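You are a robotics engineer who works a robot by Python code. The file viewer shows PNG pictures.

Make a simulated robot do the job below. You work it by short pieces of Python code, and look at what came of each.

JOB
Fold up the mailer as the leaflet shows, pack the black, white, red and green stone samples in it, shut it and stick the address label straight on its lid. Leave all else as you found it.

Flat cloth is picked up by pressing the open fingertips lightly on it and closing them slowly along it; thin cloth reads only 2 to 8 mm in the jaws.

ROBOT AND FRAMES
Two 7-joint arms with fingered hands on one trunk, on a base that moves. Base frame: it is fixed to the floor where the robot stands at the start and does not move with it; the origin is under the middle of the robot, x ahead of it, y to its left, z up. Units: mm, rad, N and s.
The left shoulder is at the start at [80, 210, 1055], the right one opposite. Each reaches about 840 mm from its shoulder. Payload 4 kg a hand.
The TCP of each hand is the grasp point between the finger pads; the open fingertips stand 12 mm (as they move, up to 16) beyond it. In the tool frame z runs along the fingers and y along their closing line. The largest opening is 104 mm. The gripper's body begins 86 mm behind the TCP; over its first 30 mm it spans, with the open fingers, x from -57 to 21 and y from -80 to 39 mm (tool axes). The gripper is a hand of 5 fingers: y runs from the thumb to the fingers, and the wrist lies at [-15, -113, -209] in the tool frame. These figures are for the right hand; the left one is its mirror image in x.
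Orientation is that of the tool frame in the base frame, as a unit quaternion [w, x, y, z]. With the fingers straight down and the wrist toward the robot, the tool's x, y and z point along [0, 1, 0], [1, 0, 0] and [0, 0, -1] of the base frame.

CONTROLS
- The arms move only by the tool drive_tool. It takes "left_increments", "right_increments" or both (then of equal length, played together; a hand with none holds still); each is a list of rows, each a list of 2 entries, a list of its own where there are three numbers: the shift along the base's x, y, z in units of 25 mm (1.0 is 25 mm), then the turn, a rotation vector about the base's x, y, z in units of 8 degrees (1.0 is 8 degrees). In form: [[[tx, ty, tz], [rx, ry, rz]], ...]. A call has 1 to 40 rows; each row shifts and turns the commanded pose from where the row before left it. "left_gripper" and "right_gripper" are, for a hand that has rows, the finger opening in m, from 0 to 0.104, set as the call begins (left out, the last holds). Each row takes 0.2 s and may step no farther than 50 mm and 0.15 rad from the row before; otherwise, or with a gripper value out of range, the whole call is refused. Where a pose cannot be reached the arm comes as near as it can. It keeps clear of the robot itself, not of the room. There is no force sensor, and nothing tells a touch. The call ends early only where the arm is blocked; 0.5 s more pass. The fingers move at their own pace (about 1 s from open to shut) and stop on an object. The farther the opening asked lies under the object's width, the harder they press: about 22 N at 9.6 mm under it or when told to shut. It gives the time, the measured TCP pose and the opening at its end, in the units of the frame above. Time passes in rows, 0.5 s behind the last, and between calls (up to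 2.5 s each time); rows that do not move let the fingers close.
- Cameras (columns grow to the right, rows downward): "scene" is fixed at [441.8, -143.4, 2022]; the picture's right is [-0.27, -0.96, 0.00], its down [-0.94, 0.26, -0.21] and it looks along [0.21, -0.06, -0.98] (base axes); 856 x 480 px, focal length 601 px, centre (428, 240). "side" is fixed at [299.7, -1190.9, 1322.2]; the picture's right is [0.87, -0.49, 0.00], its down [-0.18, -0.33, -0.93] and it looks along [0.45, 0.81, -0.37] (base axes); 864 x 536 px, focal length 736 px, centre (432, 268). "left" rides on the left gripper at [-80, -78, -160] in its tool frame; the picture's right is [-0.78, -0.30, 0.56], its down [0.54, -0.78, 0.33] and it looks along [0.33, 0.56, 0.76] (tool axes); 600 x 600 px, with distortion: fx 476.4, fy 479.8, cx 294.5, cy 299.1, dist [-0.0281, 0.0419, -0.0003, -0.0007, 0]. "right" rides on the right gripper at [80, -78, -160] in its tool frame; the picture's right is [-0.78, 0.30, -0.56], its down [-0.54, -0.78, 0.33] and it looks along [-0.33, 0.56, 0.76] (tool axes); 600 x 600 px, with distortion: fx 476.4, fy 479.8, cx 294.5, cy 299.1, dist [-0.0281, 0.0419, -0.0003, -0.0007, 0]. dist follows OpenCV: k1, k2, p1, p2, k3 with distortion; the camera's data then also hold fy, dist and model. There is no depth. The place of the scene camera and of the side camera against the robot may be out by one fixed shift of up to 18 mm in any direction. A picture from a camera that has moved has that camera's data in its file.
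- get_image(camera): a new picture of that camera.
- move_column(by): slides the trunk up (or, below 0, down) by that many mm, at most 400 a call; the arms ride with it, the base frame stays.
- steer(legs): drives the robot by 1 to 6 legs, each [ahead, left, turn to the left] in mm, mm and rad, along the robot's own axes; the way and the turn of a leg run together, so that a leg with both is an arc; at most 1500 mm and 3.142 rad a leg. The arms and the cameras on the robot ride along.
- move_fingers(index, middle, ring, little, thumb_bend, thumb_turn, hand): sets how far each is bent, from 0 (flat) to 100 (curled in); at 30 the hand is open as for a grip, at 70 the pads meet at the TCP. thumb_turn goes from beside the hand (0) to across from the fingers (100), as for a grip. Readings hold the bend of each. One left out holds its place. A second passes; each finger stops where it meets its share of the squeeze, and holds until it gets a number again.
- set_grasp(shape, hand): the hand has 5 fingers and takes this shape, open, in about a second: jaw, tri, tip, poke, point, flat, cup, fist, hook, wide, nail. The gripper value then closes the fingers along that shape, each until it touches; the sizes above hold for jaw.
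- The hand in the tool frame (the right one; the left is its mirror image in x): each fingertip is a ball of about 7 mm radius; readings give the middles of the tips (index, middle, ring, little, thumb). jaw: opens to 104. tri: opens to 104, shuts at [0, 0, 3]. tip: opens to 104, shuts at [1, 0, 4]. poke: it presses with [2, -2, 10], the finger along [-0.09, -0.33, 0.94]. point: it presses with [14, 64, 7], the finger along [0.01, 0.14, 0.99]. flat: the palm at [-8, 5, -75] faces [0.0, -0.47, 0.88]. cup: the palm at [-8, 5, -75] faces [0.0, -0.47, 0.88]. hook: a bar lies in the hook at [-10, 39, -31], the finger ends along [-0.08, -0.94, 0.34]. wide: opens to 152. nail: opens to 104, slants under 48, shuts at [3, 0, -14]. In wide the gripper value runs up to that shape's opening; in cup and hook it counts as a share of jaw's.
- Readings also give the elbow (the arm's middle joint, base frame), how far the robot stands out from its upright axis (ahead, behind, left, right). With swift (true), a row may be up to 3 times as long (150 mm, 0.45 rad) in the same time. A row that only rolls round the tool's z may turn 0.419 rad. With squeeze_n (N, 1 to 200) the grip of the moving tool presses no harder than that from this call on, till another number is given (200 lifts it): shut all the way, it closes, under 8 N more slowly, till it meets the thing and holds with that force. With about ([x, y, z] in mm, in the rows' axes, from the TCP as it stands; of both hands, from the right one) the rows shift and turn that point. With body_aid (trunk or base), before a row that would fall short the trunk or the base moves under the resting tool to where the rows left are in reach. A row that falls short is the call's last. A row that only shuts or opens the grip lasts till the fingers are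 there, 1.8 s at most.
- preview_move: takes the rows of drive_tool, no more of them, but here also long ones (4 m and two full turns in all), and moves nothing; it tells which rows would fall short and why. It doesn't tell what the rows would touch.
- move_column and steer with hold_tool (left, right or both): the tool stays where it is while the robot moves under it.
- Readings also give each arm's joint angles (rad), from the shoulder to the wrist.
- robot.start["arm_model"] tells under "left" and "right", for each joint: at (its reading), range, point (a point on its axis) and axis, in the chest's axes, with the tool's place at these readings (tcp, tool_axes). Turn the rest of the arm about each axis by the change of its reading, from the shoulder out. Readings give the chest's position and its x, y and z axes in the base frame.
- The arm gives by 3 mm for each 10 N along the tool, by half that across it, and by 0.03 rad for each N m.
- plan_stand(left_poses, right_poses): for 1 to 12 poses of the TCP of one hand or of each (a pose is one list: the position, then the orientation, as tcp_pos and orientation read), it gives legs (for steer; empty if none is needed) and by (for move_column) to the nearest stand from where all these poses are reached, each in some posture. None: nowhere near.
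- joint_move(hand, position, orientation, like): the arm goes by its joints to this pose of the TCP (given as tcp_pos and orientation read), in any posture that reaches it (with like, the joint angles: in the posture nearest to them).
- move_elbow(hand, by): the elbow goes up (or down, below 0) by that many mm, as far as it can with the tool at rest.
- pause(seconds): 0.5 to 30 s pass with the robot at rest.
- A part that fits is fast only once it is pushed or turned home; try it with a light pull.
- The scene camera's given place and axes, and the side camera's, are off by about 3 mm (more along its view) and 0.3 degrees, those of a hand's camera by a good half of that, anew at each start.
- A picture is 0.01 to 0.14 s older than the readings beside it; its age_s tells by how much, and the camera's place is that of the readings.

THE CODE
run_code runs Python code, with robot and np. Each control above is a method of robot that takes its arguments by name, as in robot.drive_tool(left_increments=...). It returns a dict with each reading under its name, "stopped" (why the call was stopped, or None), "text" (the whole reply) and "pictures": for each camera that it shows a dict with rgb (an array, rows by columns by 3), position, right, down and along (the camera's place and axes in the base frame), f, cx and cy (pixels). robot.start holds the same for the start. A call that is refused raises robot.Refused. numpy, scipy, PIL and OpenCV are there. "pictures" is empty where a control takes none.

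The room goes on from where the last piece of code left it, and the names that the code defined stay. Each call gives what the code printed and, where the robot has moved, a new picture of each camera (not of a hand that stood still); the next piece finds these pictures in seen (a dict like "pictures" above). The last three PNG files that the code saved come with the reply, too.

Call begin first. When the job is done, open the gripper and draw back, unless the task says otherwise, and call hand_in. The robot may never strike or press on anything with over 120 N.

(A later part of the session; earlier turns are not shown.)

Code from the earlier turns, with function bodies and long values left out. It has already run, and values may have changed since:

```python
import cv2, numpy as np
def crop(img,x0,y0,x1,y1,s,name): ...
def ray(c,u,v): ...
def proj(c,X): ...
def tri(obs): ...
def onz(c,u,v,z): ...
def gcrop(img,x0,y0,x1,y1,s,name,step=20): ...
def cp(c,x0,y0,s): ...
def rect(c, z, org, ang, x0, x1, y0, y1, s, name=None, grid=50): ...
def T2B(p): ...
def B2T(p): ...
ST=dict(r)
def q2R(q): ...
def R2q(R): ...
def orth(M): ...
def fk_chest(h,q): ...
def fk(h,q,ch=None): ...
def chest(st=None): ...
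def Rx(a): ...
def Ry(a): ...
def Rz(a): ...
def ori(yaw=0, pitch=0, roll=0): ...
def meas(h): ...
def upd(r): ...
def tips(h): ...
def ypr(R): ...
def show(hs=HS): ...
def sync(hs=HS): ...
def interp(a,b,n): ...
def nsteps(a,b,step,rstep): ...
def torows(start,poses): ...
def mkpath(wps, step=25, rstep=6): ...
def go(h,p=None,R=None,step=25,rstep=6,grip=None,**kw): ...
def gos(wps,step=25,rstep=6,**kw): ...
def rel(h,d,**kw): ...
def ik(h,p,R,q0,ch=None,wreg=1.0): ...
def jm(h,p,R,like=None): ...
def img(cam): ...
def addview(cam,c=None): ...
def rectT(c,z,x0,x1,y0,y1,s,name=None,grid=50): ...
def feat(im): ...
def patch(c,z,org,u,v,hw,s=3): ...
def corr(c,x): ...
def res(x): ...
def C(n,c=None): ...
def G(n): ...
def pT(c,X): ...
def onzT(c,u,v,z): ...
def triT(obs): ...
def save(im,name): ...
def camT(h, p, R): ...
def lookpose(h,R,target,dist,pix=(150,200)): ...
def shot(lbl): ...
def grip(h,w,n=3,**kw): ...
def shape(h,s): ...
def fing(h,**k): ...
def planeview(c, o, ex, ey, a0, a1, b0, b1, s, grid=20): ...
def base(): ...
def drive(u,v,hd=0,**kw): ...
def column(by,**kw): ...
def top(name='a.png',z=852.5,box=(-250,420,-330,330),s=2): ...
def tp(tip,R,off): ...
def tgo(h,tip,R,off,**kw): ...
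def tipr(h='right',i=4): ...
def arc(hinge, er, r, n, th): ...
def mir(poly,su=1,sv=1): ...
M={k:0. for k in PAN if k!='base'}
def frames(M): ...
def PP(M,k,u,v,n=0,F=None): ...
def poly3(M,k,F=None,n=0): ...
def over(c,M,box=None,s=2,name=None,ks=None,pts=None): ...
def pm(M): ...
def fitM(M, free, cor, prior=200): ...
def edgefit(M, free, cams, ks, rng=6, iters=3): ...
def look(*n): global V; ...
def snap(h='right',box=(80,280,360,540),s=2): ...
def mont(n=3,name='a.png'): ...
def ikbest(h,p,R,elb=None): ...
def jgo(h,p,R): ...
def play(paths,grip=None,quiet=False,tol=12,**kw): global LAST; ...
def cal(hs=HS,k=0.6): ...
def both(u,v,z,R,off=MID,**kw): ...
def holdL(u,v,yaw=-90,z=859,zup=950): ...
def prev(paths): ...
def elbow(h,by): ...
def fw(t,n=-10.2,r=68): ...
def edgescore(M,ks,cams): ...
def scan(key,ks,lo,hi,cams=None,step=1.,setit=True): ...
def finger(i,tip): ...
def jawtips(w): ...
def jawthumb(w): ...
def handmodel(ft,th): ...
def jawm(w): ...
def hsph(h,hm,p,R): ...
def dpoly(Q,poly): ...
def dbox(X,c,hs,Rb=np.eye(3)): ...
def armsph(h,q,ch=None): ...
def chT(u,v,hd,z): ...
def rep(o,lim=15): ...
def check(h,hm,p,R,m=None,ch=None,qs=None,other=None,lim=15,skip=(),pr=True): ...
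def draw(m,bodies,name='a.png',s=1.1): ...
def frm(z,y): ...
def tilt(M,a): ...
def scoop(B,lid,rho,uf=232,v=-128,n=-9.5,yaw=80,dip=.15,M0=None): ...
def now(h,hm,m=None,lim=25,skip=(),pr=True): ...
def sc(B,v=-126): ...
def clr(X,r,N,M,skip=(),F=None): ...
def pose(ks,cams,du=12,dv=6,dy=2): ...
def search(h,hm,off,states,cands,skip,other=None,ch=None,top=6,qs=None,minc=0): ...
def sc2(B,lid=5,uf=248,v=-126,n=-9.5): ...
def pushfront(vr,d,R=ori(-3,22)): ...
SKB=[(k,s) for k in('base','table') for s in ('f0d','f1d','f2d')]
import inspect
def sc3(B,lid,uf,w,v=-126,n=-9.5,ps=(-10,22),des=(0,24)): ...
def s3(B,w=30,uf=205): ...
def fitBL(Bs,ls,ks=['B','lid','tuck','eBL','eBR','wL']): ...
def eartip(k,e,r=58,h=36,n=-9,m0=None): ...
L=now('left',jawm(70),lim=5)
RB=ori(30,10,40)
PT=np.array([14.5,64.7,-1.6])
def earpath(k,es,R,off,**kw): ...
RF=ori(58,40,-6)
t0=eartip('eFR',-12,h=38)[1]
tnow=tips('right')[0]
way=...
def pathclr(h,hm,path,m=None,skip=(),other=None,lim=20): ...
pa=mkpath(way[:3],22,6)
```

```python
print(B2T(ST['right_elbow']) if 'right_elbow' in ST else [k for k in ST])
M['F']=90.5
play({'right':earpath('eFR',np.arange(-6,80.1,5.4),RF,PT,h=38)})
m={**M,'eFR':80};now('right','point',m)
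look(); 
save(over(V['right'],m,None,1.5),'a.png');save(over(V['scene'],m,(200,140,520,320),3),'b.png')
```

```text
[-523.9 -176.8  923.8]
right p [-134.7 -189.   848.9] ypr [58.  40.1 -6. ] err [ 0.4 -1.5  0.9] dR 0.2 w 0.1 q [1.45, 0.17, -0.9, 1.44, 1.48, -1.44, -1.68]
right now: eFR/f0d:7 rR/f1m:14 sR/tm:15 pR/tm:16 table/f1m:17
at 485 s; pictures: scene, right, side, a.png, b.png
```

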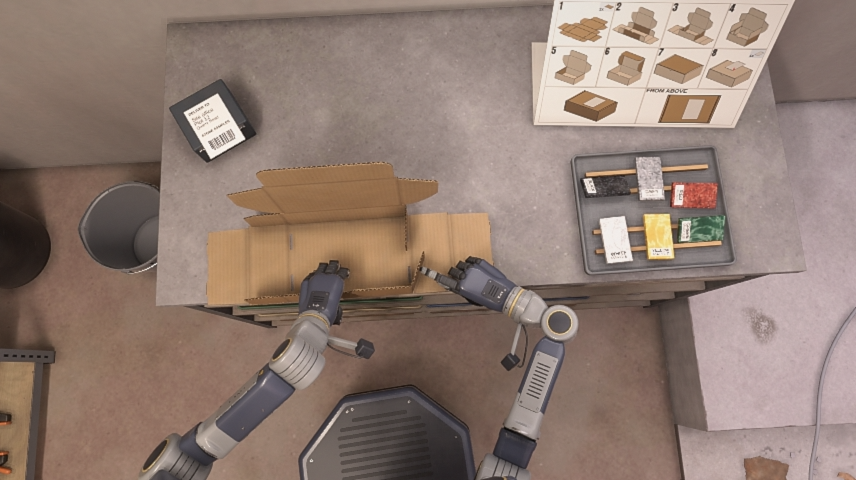

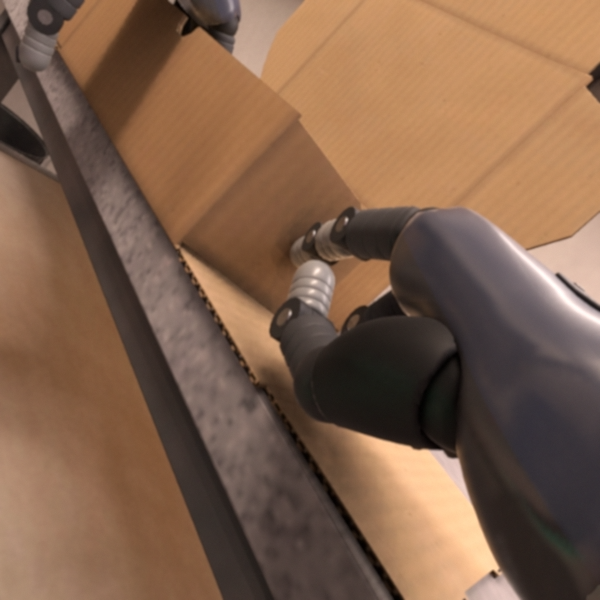

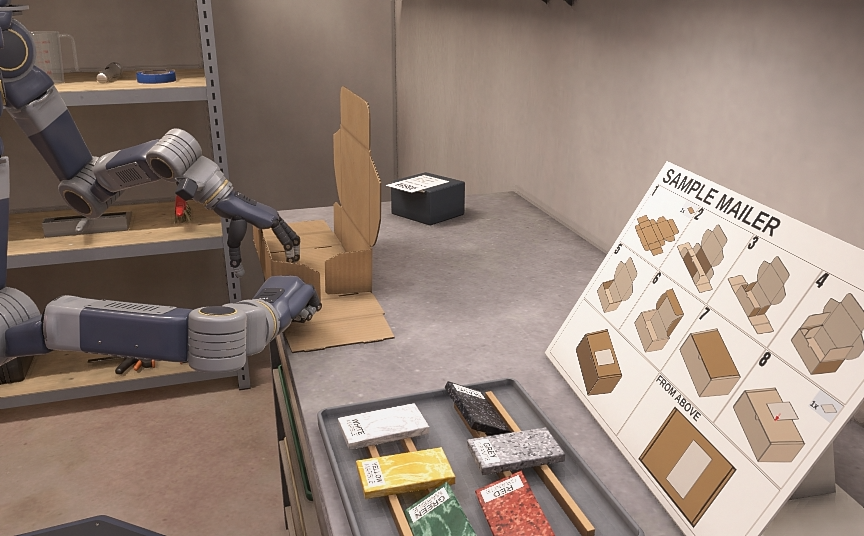

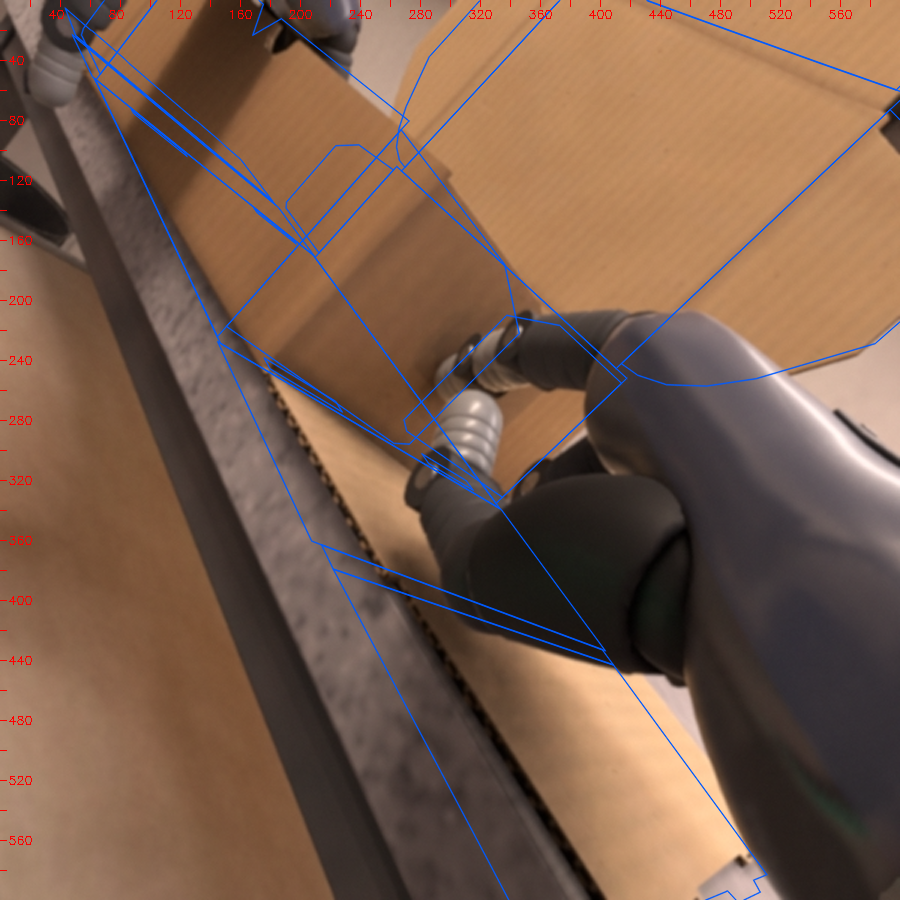

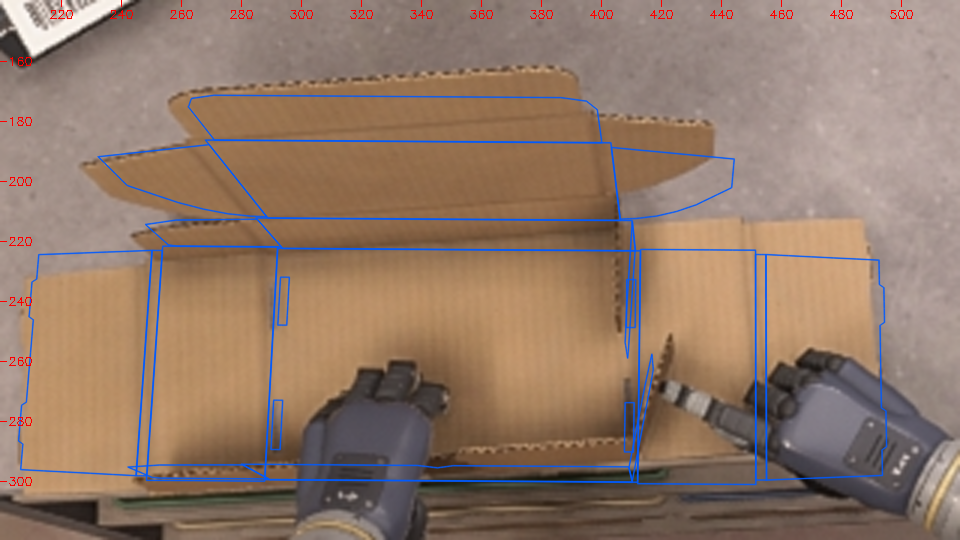

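```python
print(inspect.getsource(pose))
M['eFR']=72;M['yaw']=1;M['u']=-85
pose(['base','sL','rL','sR','rR','B','lid','tuck','wL','wR'],['scene','side'],10,8,3)
scan('eFR',['eFR'],55,95,cams=['scene']);scan('F',['F'],80,100,cams=['right','scene'])
show(['left']);print(np.round(tips('left'),1))
save(over(V['right'],M,None,1.5),'a.png');save(over(V['scene'],M,(200,140,520,320),3),'b.png')
```

```text
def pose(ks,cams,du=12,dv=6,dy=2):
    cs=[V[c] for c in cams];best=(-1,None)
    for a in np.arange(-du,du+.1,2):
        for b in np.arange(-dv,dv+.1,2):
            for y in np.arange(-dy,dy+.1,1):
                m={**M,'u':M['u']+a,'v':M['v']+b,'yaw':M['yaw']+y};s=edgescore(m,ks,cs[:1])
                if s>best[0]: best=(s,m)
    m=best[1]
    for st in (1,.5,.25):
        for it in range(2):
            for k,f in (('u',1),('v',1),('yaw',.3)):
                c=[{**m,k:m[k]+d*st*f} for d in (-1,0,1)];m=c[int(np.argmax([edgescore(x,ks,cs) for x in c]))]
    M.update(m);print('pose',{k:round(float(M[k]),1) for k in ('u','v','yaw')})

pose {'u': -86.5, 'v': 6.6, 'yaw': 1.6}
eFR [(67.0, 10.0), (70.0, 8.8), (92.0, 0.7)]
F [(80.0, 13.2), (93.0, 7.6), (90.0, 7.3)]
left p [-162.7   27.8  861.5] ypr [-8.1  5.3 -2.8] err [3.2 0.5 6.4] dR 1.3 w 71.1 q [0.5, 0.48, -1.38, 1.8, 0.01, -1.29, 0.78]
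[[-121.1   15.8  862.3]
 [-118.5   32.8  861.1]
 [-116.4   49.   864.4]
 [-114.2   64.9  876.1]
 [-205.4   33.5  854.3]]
at 485 s; pictures: a.png, b.png
```

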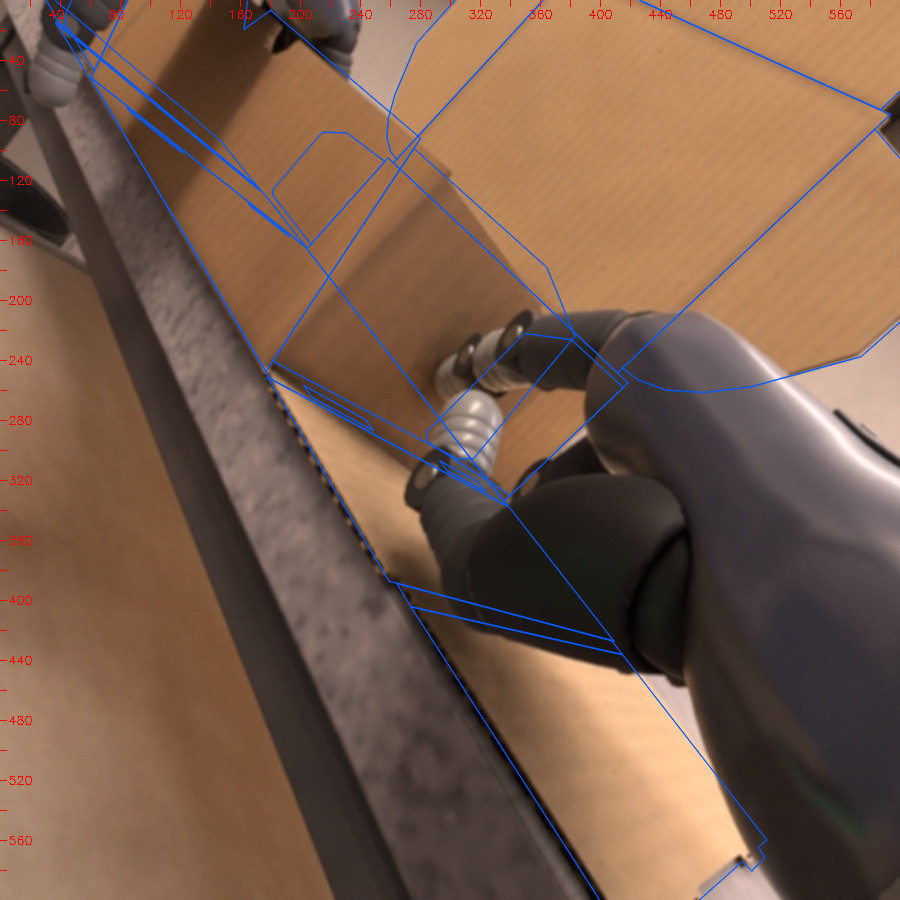

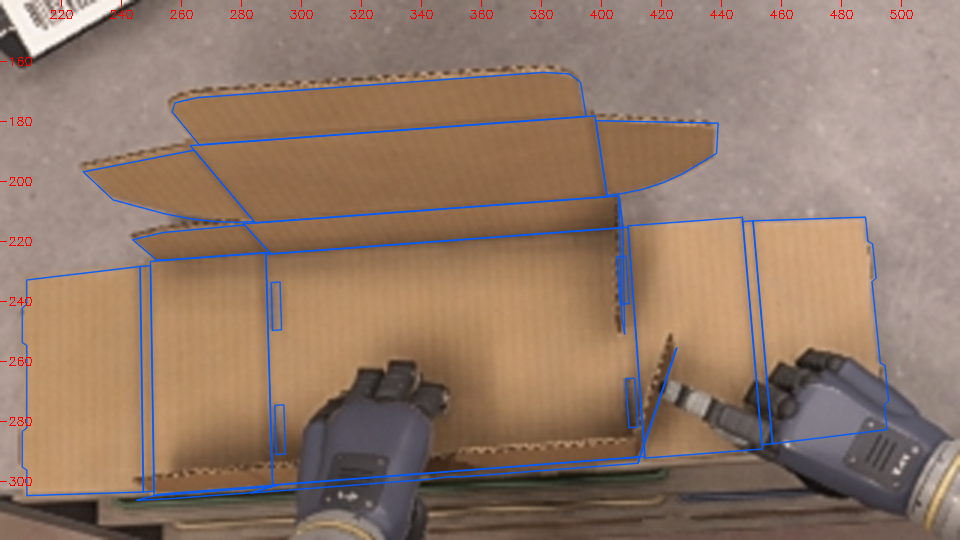

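```python
M['F']=92
rel('left',[0,0,-1.5])
pa=earpath('eFR',[66],RF,PT,h=38,r=52)+earpath('eFR',list(np.arange(68,131,5))+[133,137],RF,PT,h=38,r=60)
play({'right':pa})
look('scene','right','side'); M['eFR']=133
pose(['base','sL','rL','sR','rR','B','lid','tuck','wL','wR'],['scene','side'],6,6,2)
scan('eFR',['eFR'],110,145,cams=['scene','right'])
save(over(V['right'],M,None,1.5),'a.png');save(over(V['scene'],M,(200,140,520,320),3),'b.png')
```

```text
left p [-162.3   28.2  861.9] ypr [-8.1  5.6 -2.6] err [3.6 0.9 8.3] dR 1.6 w 70.4 q [0.5, 0.48, -1.38, 1.8, 0.01, -1.29, 0.78]
right p [-122.7 -128.9  847.9] ypr [57.9 40.1 -6. ] err [ 0.9 -1.7  1.1] dR 0.1 w 0.1 q [1.33, 0.09, -0.92, 1.49, 1.42, -1.3, -1.64]
pose {'u': -86.5, 'v': 6.6, 'yaw': 1.6}
eFR [(128.0, 18.4), (122.0, 3.6), (115.0, 0.1)]
at 489 s; pictures: scene, right, side, a.png, b.png
```

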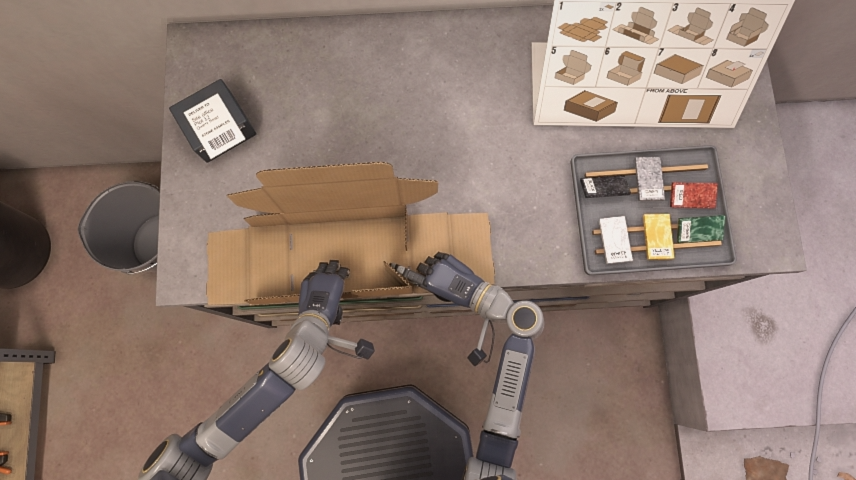

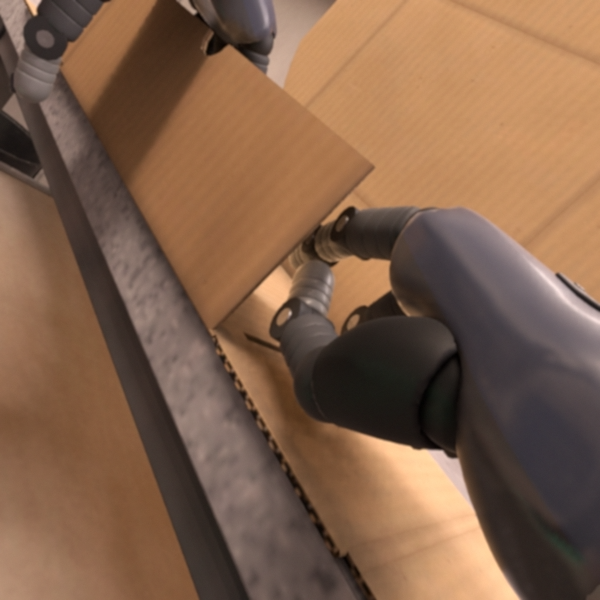

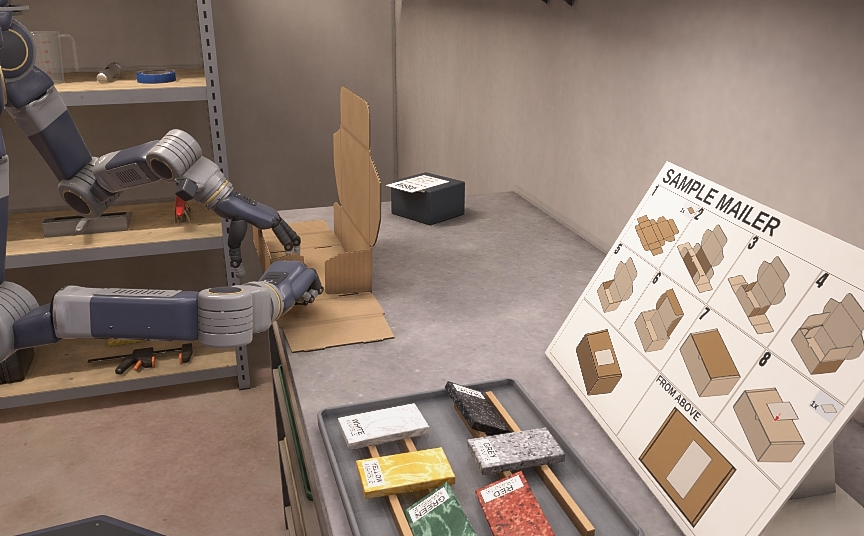

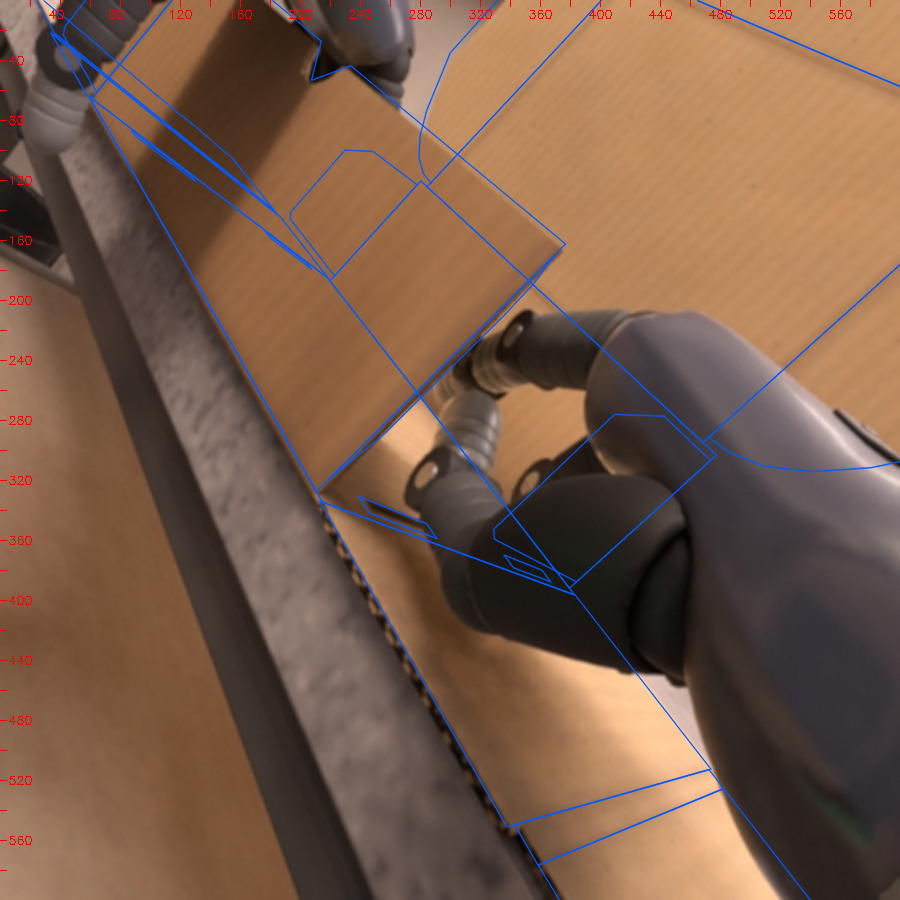

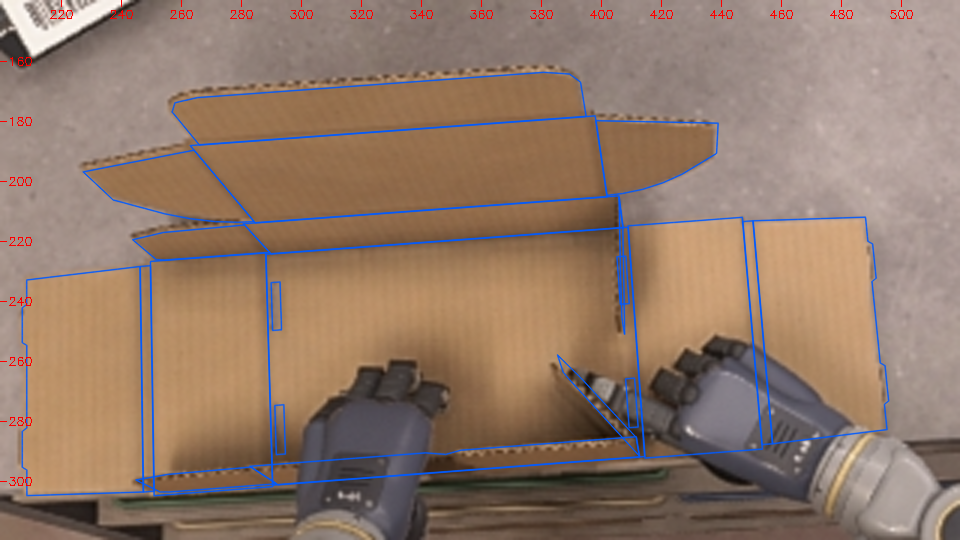

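```python
play({'right':earpath('eFR',[139,139]+list(np.arange(134,75,-5)),RF,PT,h=38,r=60)})
look('scene','right','side')
scan('eFR',['eFR'],75,110,cams=['scene']);scan('eFR',['eFR'],75,110,cams=['scene','right','side'])
save(over(V['right'],M,None,1.5),'a.png');save(crop(V['scene'],(360,190,460,310),8) if False else over(V['scene'],None,(360,190,460,310),7),'b.png')
```

```text
right p [-111.1 -185.8  847.3] ypr [58.1 40.2 -6.1] err [ 1.3 -0.9  0.9] dR 0.2 w 95.8 q [1.32, 0.24, -0.86, 1.37, 1.53, -1.36, -1.68]
eFR [(93.0, 6.9), (89.0, 2.7), (85.0, 1.7)]
eFR [(91.0, 12.8), (85.0, 4.0), (75.0, 1.4)]
at 492 s; pictures: scene, right, side, a.png, b.png
```

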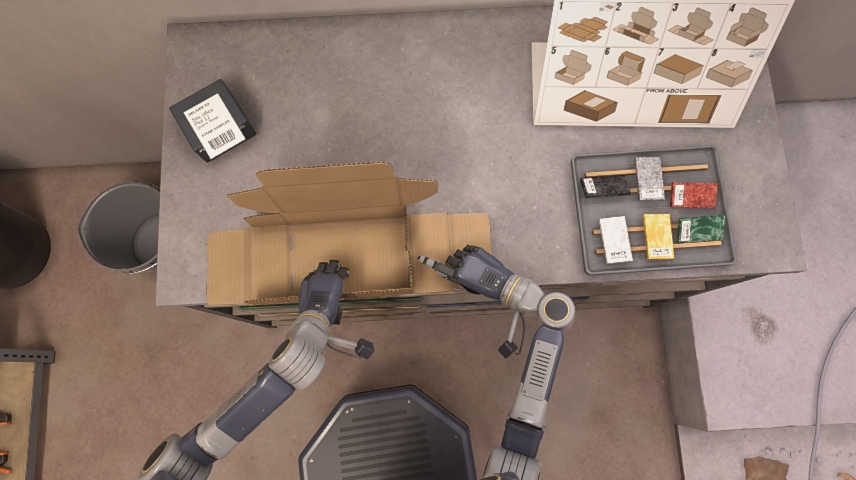

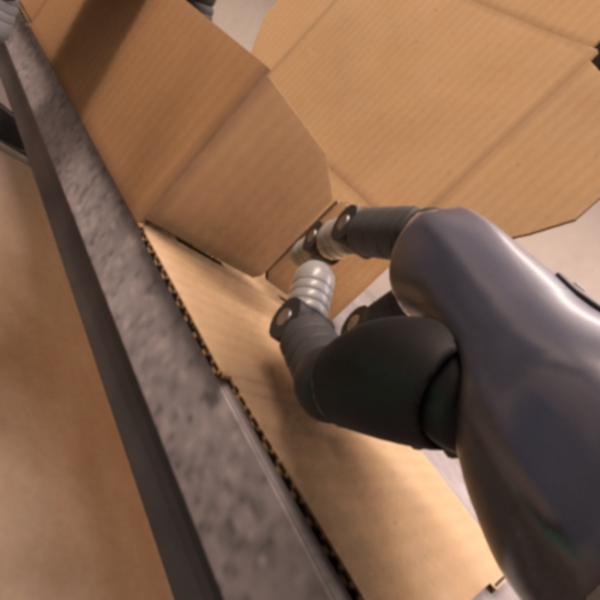

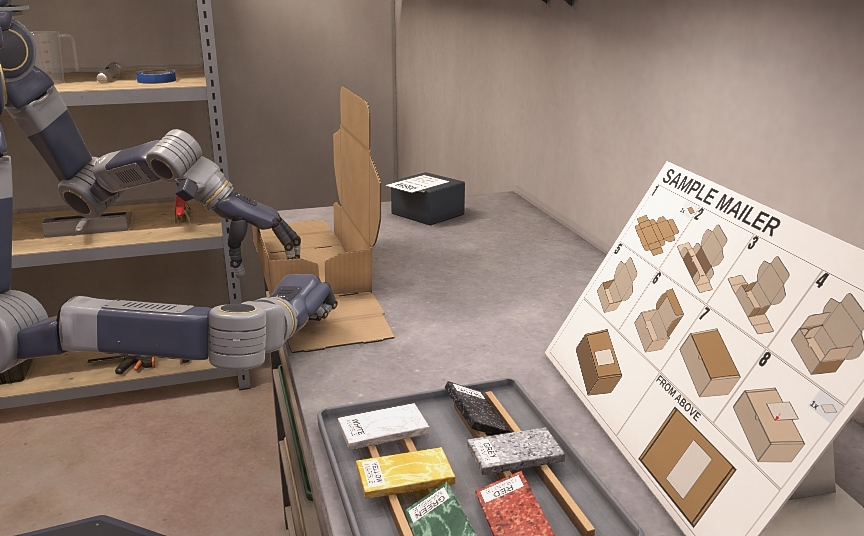

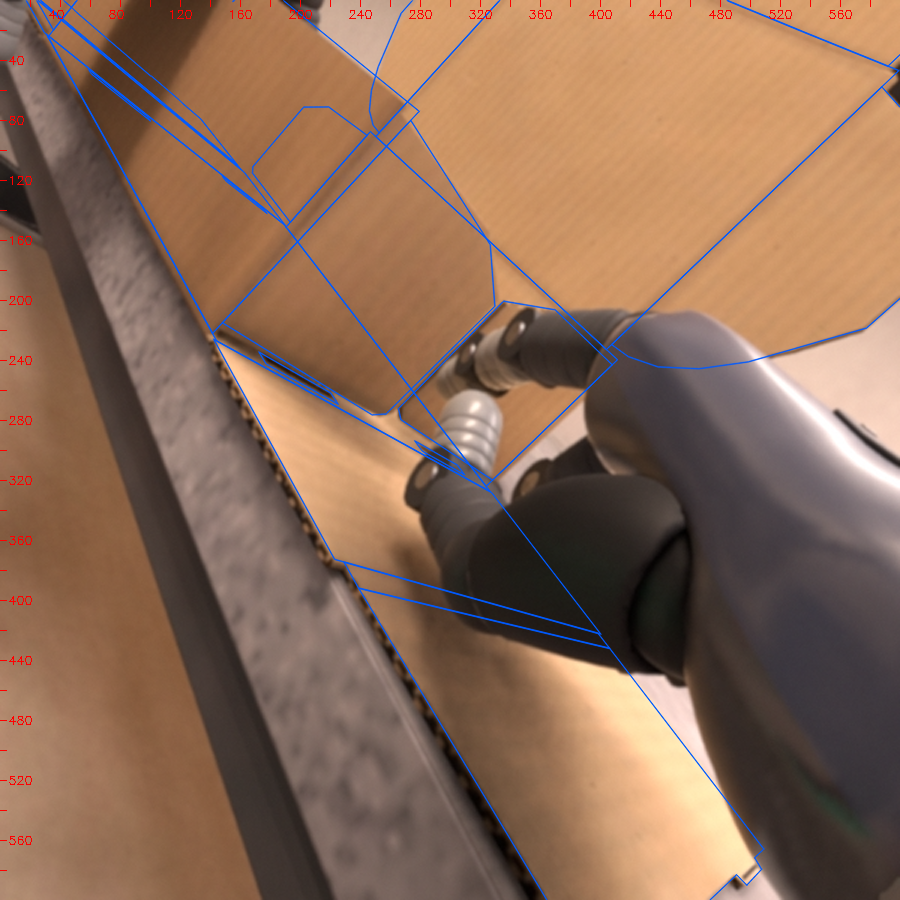

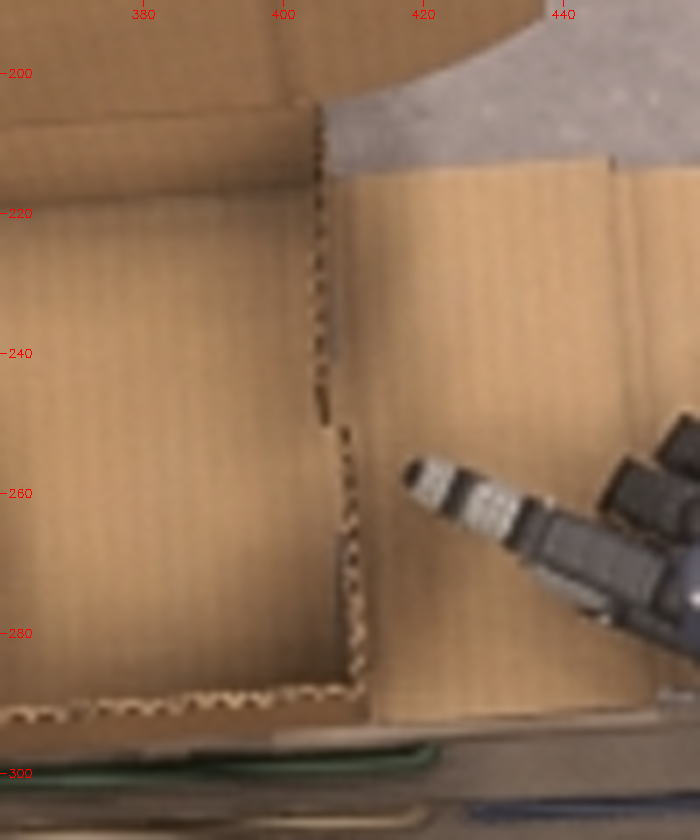

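```python
M['eFR']=91
rel('right',[0,-50,20],quiet=True); rel('right',[30,0,130],quiet=True)
shape('right','jaw'); grip('right',70)
pl,Rl=meas('left')
rel('left',[0,0,12],step=6,quiet=True); sync(['left'])
rel('left',[-5,0,130],quiet=True); rel('left',[0,220,10])
shape('left','point')
look('scene','side')
pose(['base','sL','rL','sR','rR','B','lid','tuck','wL','wR'],['scene','side'],4,4,1)
scan('F',['F','eFL'],84,98,cams=['scene','side'])
save(over(V['scene'],M,(200,140,520,320),3),'b.png')
```

```text
left p [-172.4  246.7 1005.5] ypr [-8.1  3.9 -3.1] err [ 0.5 -0.9 -0.8] dR 0.1 w 70.6 q [0.95, 0.69, -0.91, 2.06, 0.69, -1.65, 0.18]
pose {'u': -87.0, 'v': 6.3, 'yaw': 1.6}
F [(87.0, 6.6), (91.0, 6.2), (84.0, 5.8)]
at 504 s; pictures: scene, right, left, side, b.png
```

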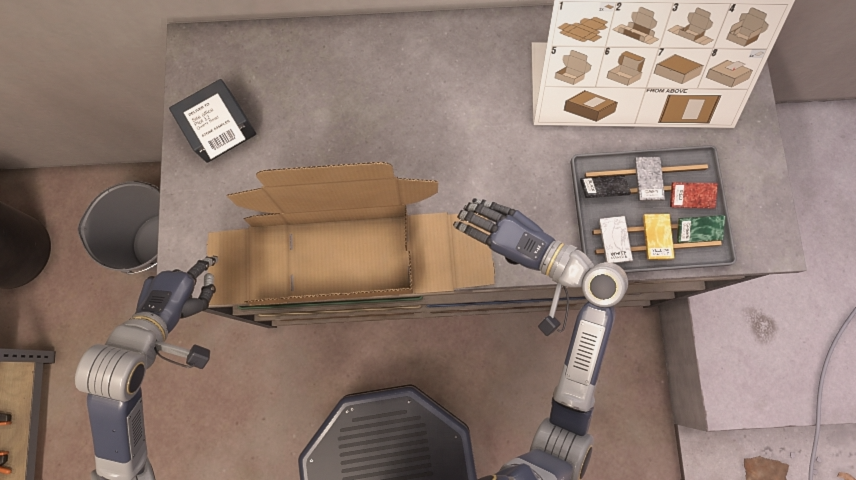

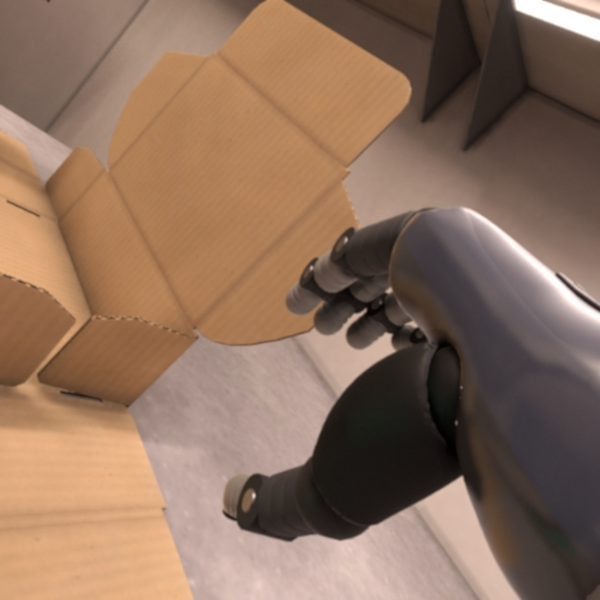

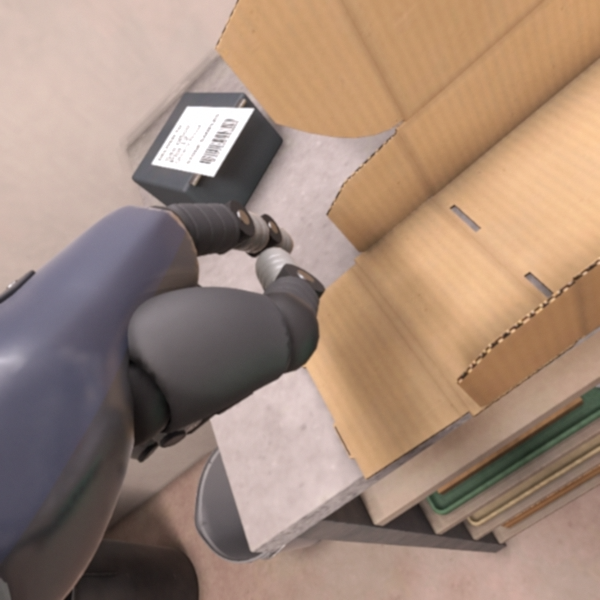

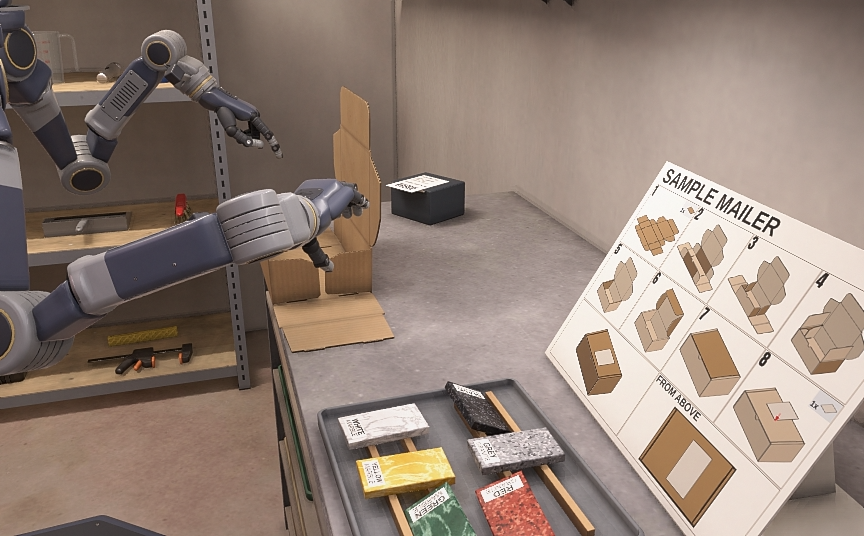

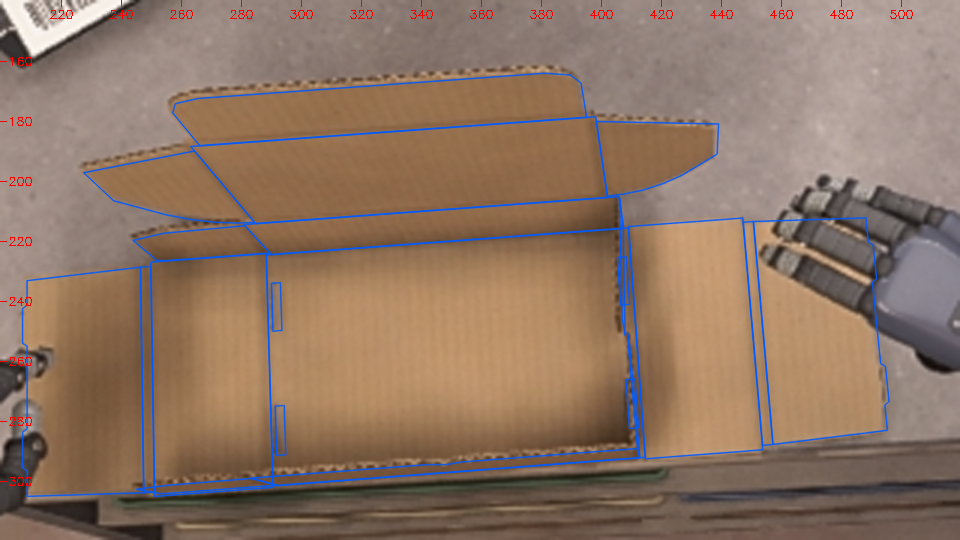

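```python
M['F']=91
PTL=PT*[-1,1,1];RBL=ori(-31,10,-40);RFL=ori(-57,40,6)
RR=ori(9,4,3);OFFR=np.array([-11,42,4.])
for ch,nm in ((chT(-614.6,-8.2,6.2,1222),'now'),(chT(-630,15,-4,1222),'mirror')):
    print(nm)
    Rb,q=check('right',jawm(70),tp(PP(M,'base',-32,0,8.8),RR,OFFR),RR,M,ch=ch,skip=SKB,lim=20)
    for k,R,es in (('eBL',RBL,(-12,60,136)),('eFL',RFL,(-12,60,139))):
        q=None
        for e in es:
            m,t=eartip(k,e,h=36)
            _,q=check('left','point',tp(t,R,PTL),R,m,ch=ch,qs=q,other=Rb,lim=25,skip=[(k,'f0d')])
```

```text
now
right [-162.   10.  862.] ik 0 [0.5, 0.4, -1.3, 1.8, -0.1, -1.4, 0.8] F/palm:7 base/f1m:13 table/f1m:16
left [-45. 219. 868.] ik 0 [0.5, 0.8, -0.6, 0.7, 1.5, -1.3, -0.7] eBL/f0m:2 rL/f3m:16 table/f3p:18
left [-111.  199.  869.] ik 0 [0.7, 0.6, -0.6, 1.1, 1.3, -1.4, -0.5] eBL/f0m:11 rL/f3p:15 table/f3p:18
left [-110.  126.  869.] ik 0 [0.6, 0.5, -0.7, 1.3, 1.3, -1.3, -0.4] eBL/f0m:2 sL/f3p:16 table/f3p:19
left [-201.  229.  847.] ik 0 [1.2, 0.2, -0.7, 1.4, 1.5, -1.6, -1.7] eFL/f0m:3
left [-134.  213.  846.] ik 0 [1.0, 0.3, -0.7, 1.2, 1.6, -1.4, -1.7] eFL/f0m:8 rL/f1m:11 sL/tm:12 pL/tm:12 table/f1m:14
left [-133.  138.  846.] ik 0 [0.9, 0.2, -0.8, 1.4, 1.5, -1.2, -1.6] eFL/f0m:1 F/tm:8 sL/f1m:11 base/tm:12 table/f1m:14 pL/f3m:25
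mirror
right [-162.   10.  862.] ik 0 [0.3, 0.5, -1.2, 1.7, 0.0, -1.3, 0.8] F/palm:7 base/f1m:13 table/f1m:16
left [-45. 219. 868.] ik 0 [0.8, 0.7, -0.6, 0.9, 1.4, -1.3, -0.6] eBL/f0m:2 rL/f3m:16 table/f3p:18
left [-111.  199.  869.] ik 0 [0.9, 0.5, -0.7, 1.3, 1.3, -1.4, -0.5] eBL/f0m:11 rL/f3p:15 table/f3p:18
left [-110.  126.  869.] ik 0 [0.8, 0.4, -0.7, 1.4, 1.2, -1.3, -0.4] eBL/f0m:2 sL/f3p:16 table/f3p:19
left [-201.  229.  847.] ik 0 [1.3, 0.1, -0.5, 1.5, 1.4, -1.7, -1.7] eFL/f0m:3
left [-134.  213.  846.] ik 0 [1.1, 0.2, -0.6, 1.3, 1.5, -1.4, -1.7] eFL/f0m:8 rL/f1m:11 sL/tm:12 pL/tm:12 table/f1m:14
left [-133.  138.  846.] ik 0 [1.0, 0.1, -0.7, 1.4, 1.4, -1.3, -1.6] eFL/f0m:1 F/tm:8 sL/f1m:11 base/tm:12 table/f1m:14 pL/f3m:25
at 504 s; pictures: none, as the robot has not moved
```

```python
RR=ori(9,-2,3)
th=PP(M,'base',-34,0,8.8)
check('right',jawm(70),tp(th,RR,OFFR),RR,M,skip=SKB,lim=25)
pa=mkpath([{'right':(tp(th+[-40,-150,170],RR,OFFR),ori(30,15,0))},{'right':(tp(th+[0,0,140],RR,OFFR),RR)},{'right':(tp(th+[0,0,14],RR,OFFR),RR)}],22,6)
Lb=now('left','point')
if pathclr('right',jawm(70),pa['right'],other=Lb,skip=SKB)>5:
    play(pa);cal('right');print(np.round(tips('right'),1))
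```

```text
right [-164.    9.  866.] ik 0 [0.5, 0.5, -1.2, 1.8, 0.1, -1.5, 0.8] base/f1m:12 F/palm:13 table/f1m:15
left now: 
right 22 rows: F/tb@21:19
right p [-163.5    6.9  882.7] ypr [ 9.2 -2.3  3.1] err [ 0.5 -2.5  2.4] dR 0.3 w 71.6 q [0.47, 0.56, -1.27, 1.85, 0.12, -1.54, 0.88]
[[-123.8   19.7  877.2]
 [-121.     2.8  875.5]
 [-116.3  -13.4  878.7]
 [-111.9  -28.8  892.2]
 [-205.7   -0.3  882.1]]
at 510 s; pictures: scene, right, left, side
```

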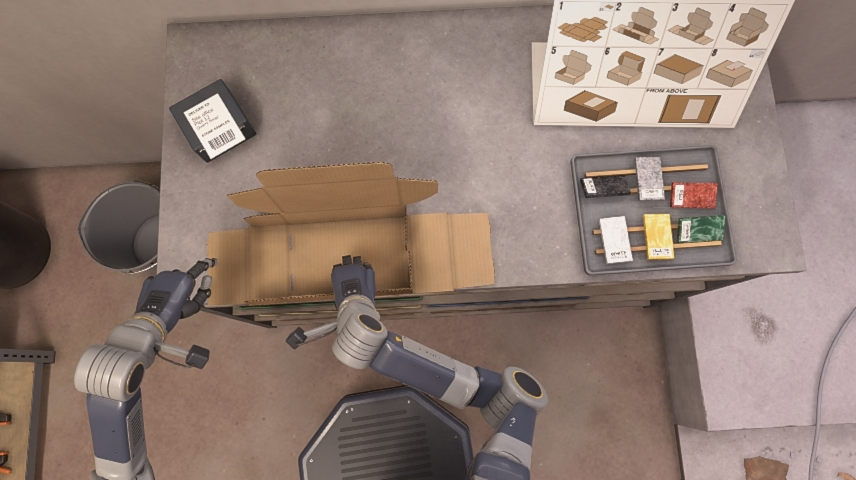

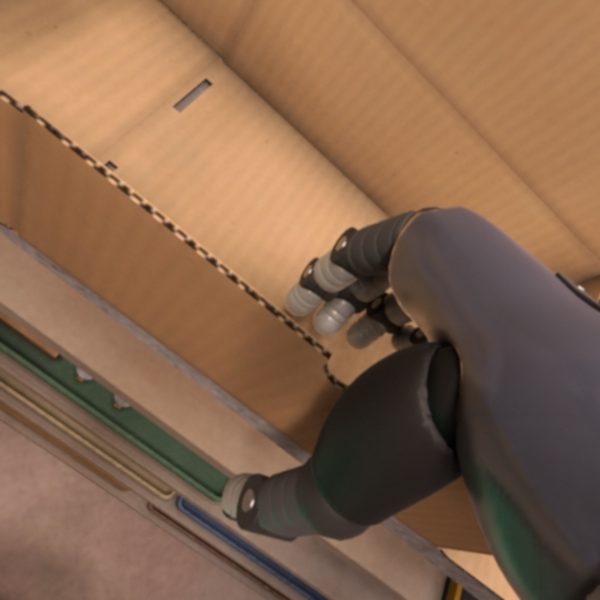

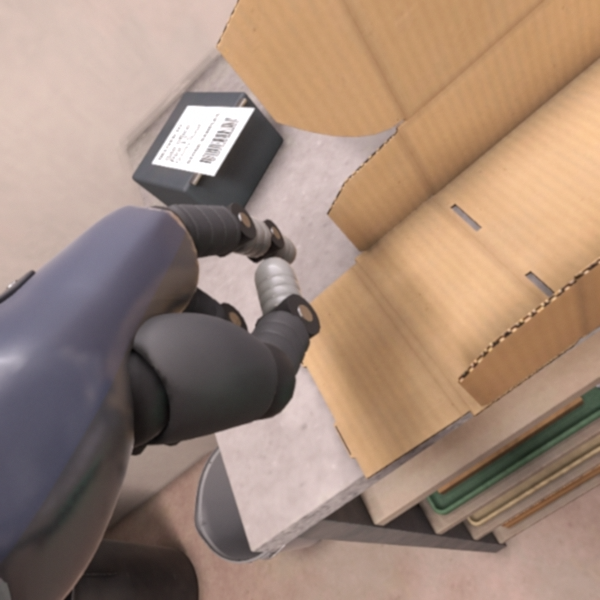

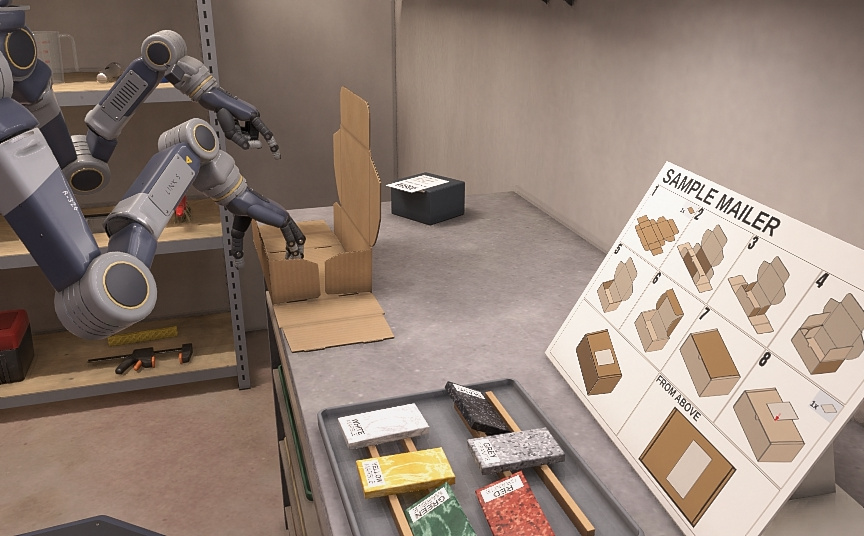

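```python
rel('right',[0,0,-23.5],step=4);print(np.round(tips('right'),1))
Rb=now('right',jawm(70),skip=SKB)
t=eartip('eBL',-12)[1]
pa=mkpath([{'left':(tp(t+[0,70,90],RBL,PTL),RBL)},{'left':(tp(t+[5,45,15],RBL,PTL),RBL)}],22,6)
if pathclr('left','point',pa['left'],other=Rb)>6:
    play(pa);cal('left');tgo('left',t,RBL,PTL,step=10);print(t,tips('left')[0]);now('left','point')
    look();save(over(V['left'],M,None,1.5),'a.png')
```

```text
right p [-161.7   10.2  863.8] ypr [ 9.4 -1.   3. ] err [2.  2.3 5.5] dR 1.2 w 70.9 q [0.5, 0.5, -1.31, 1.82, 0.06, -1.47, 0.87]
[[-122.    23.1  859.2]
 [-119.8    7.1  859.5]
 [-114.4   -9.9  860.8]
 [-110.3  -25.4  874.4]
 [-203.9    2.8  862.2]]
right now: base/f1m:11 F/palm:12 table/f1m:14
left 12 rows: 
left p [-38.8 260.8 883.7] ypr [-31.1  10.1 -39.8] err [ 1.3 -2.7  0.5] dR 0.2 w 96.0 q [0.57, 0.92, -0.58, 0.64, 1.48, -1.39, -0.73]
left p [-45.4 217.1 866.6] ypr [-31.1  10.1 -39.8] err [-0.2 -1.4 -1.6] dR 0.2 w 96.0 q [0.55, 0.83, -0.64, 0.77, 1.48, -1.31, -0.66]
[  7.8 183.4 887.3] [  5.3 181.3 884.4]
left now: eBL/td:-3 rL/f3m:15 table/f3p:17
at 517 s; pictures: scene, right, left, side, a.png
```

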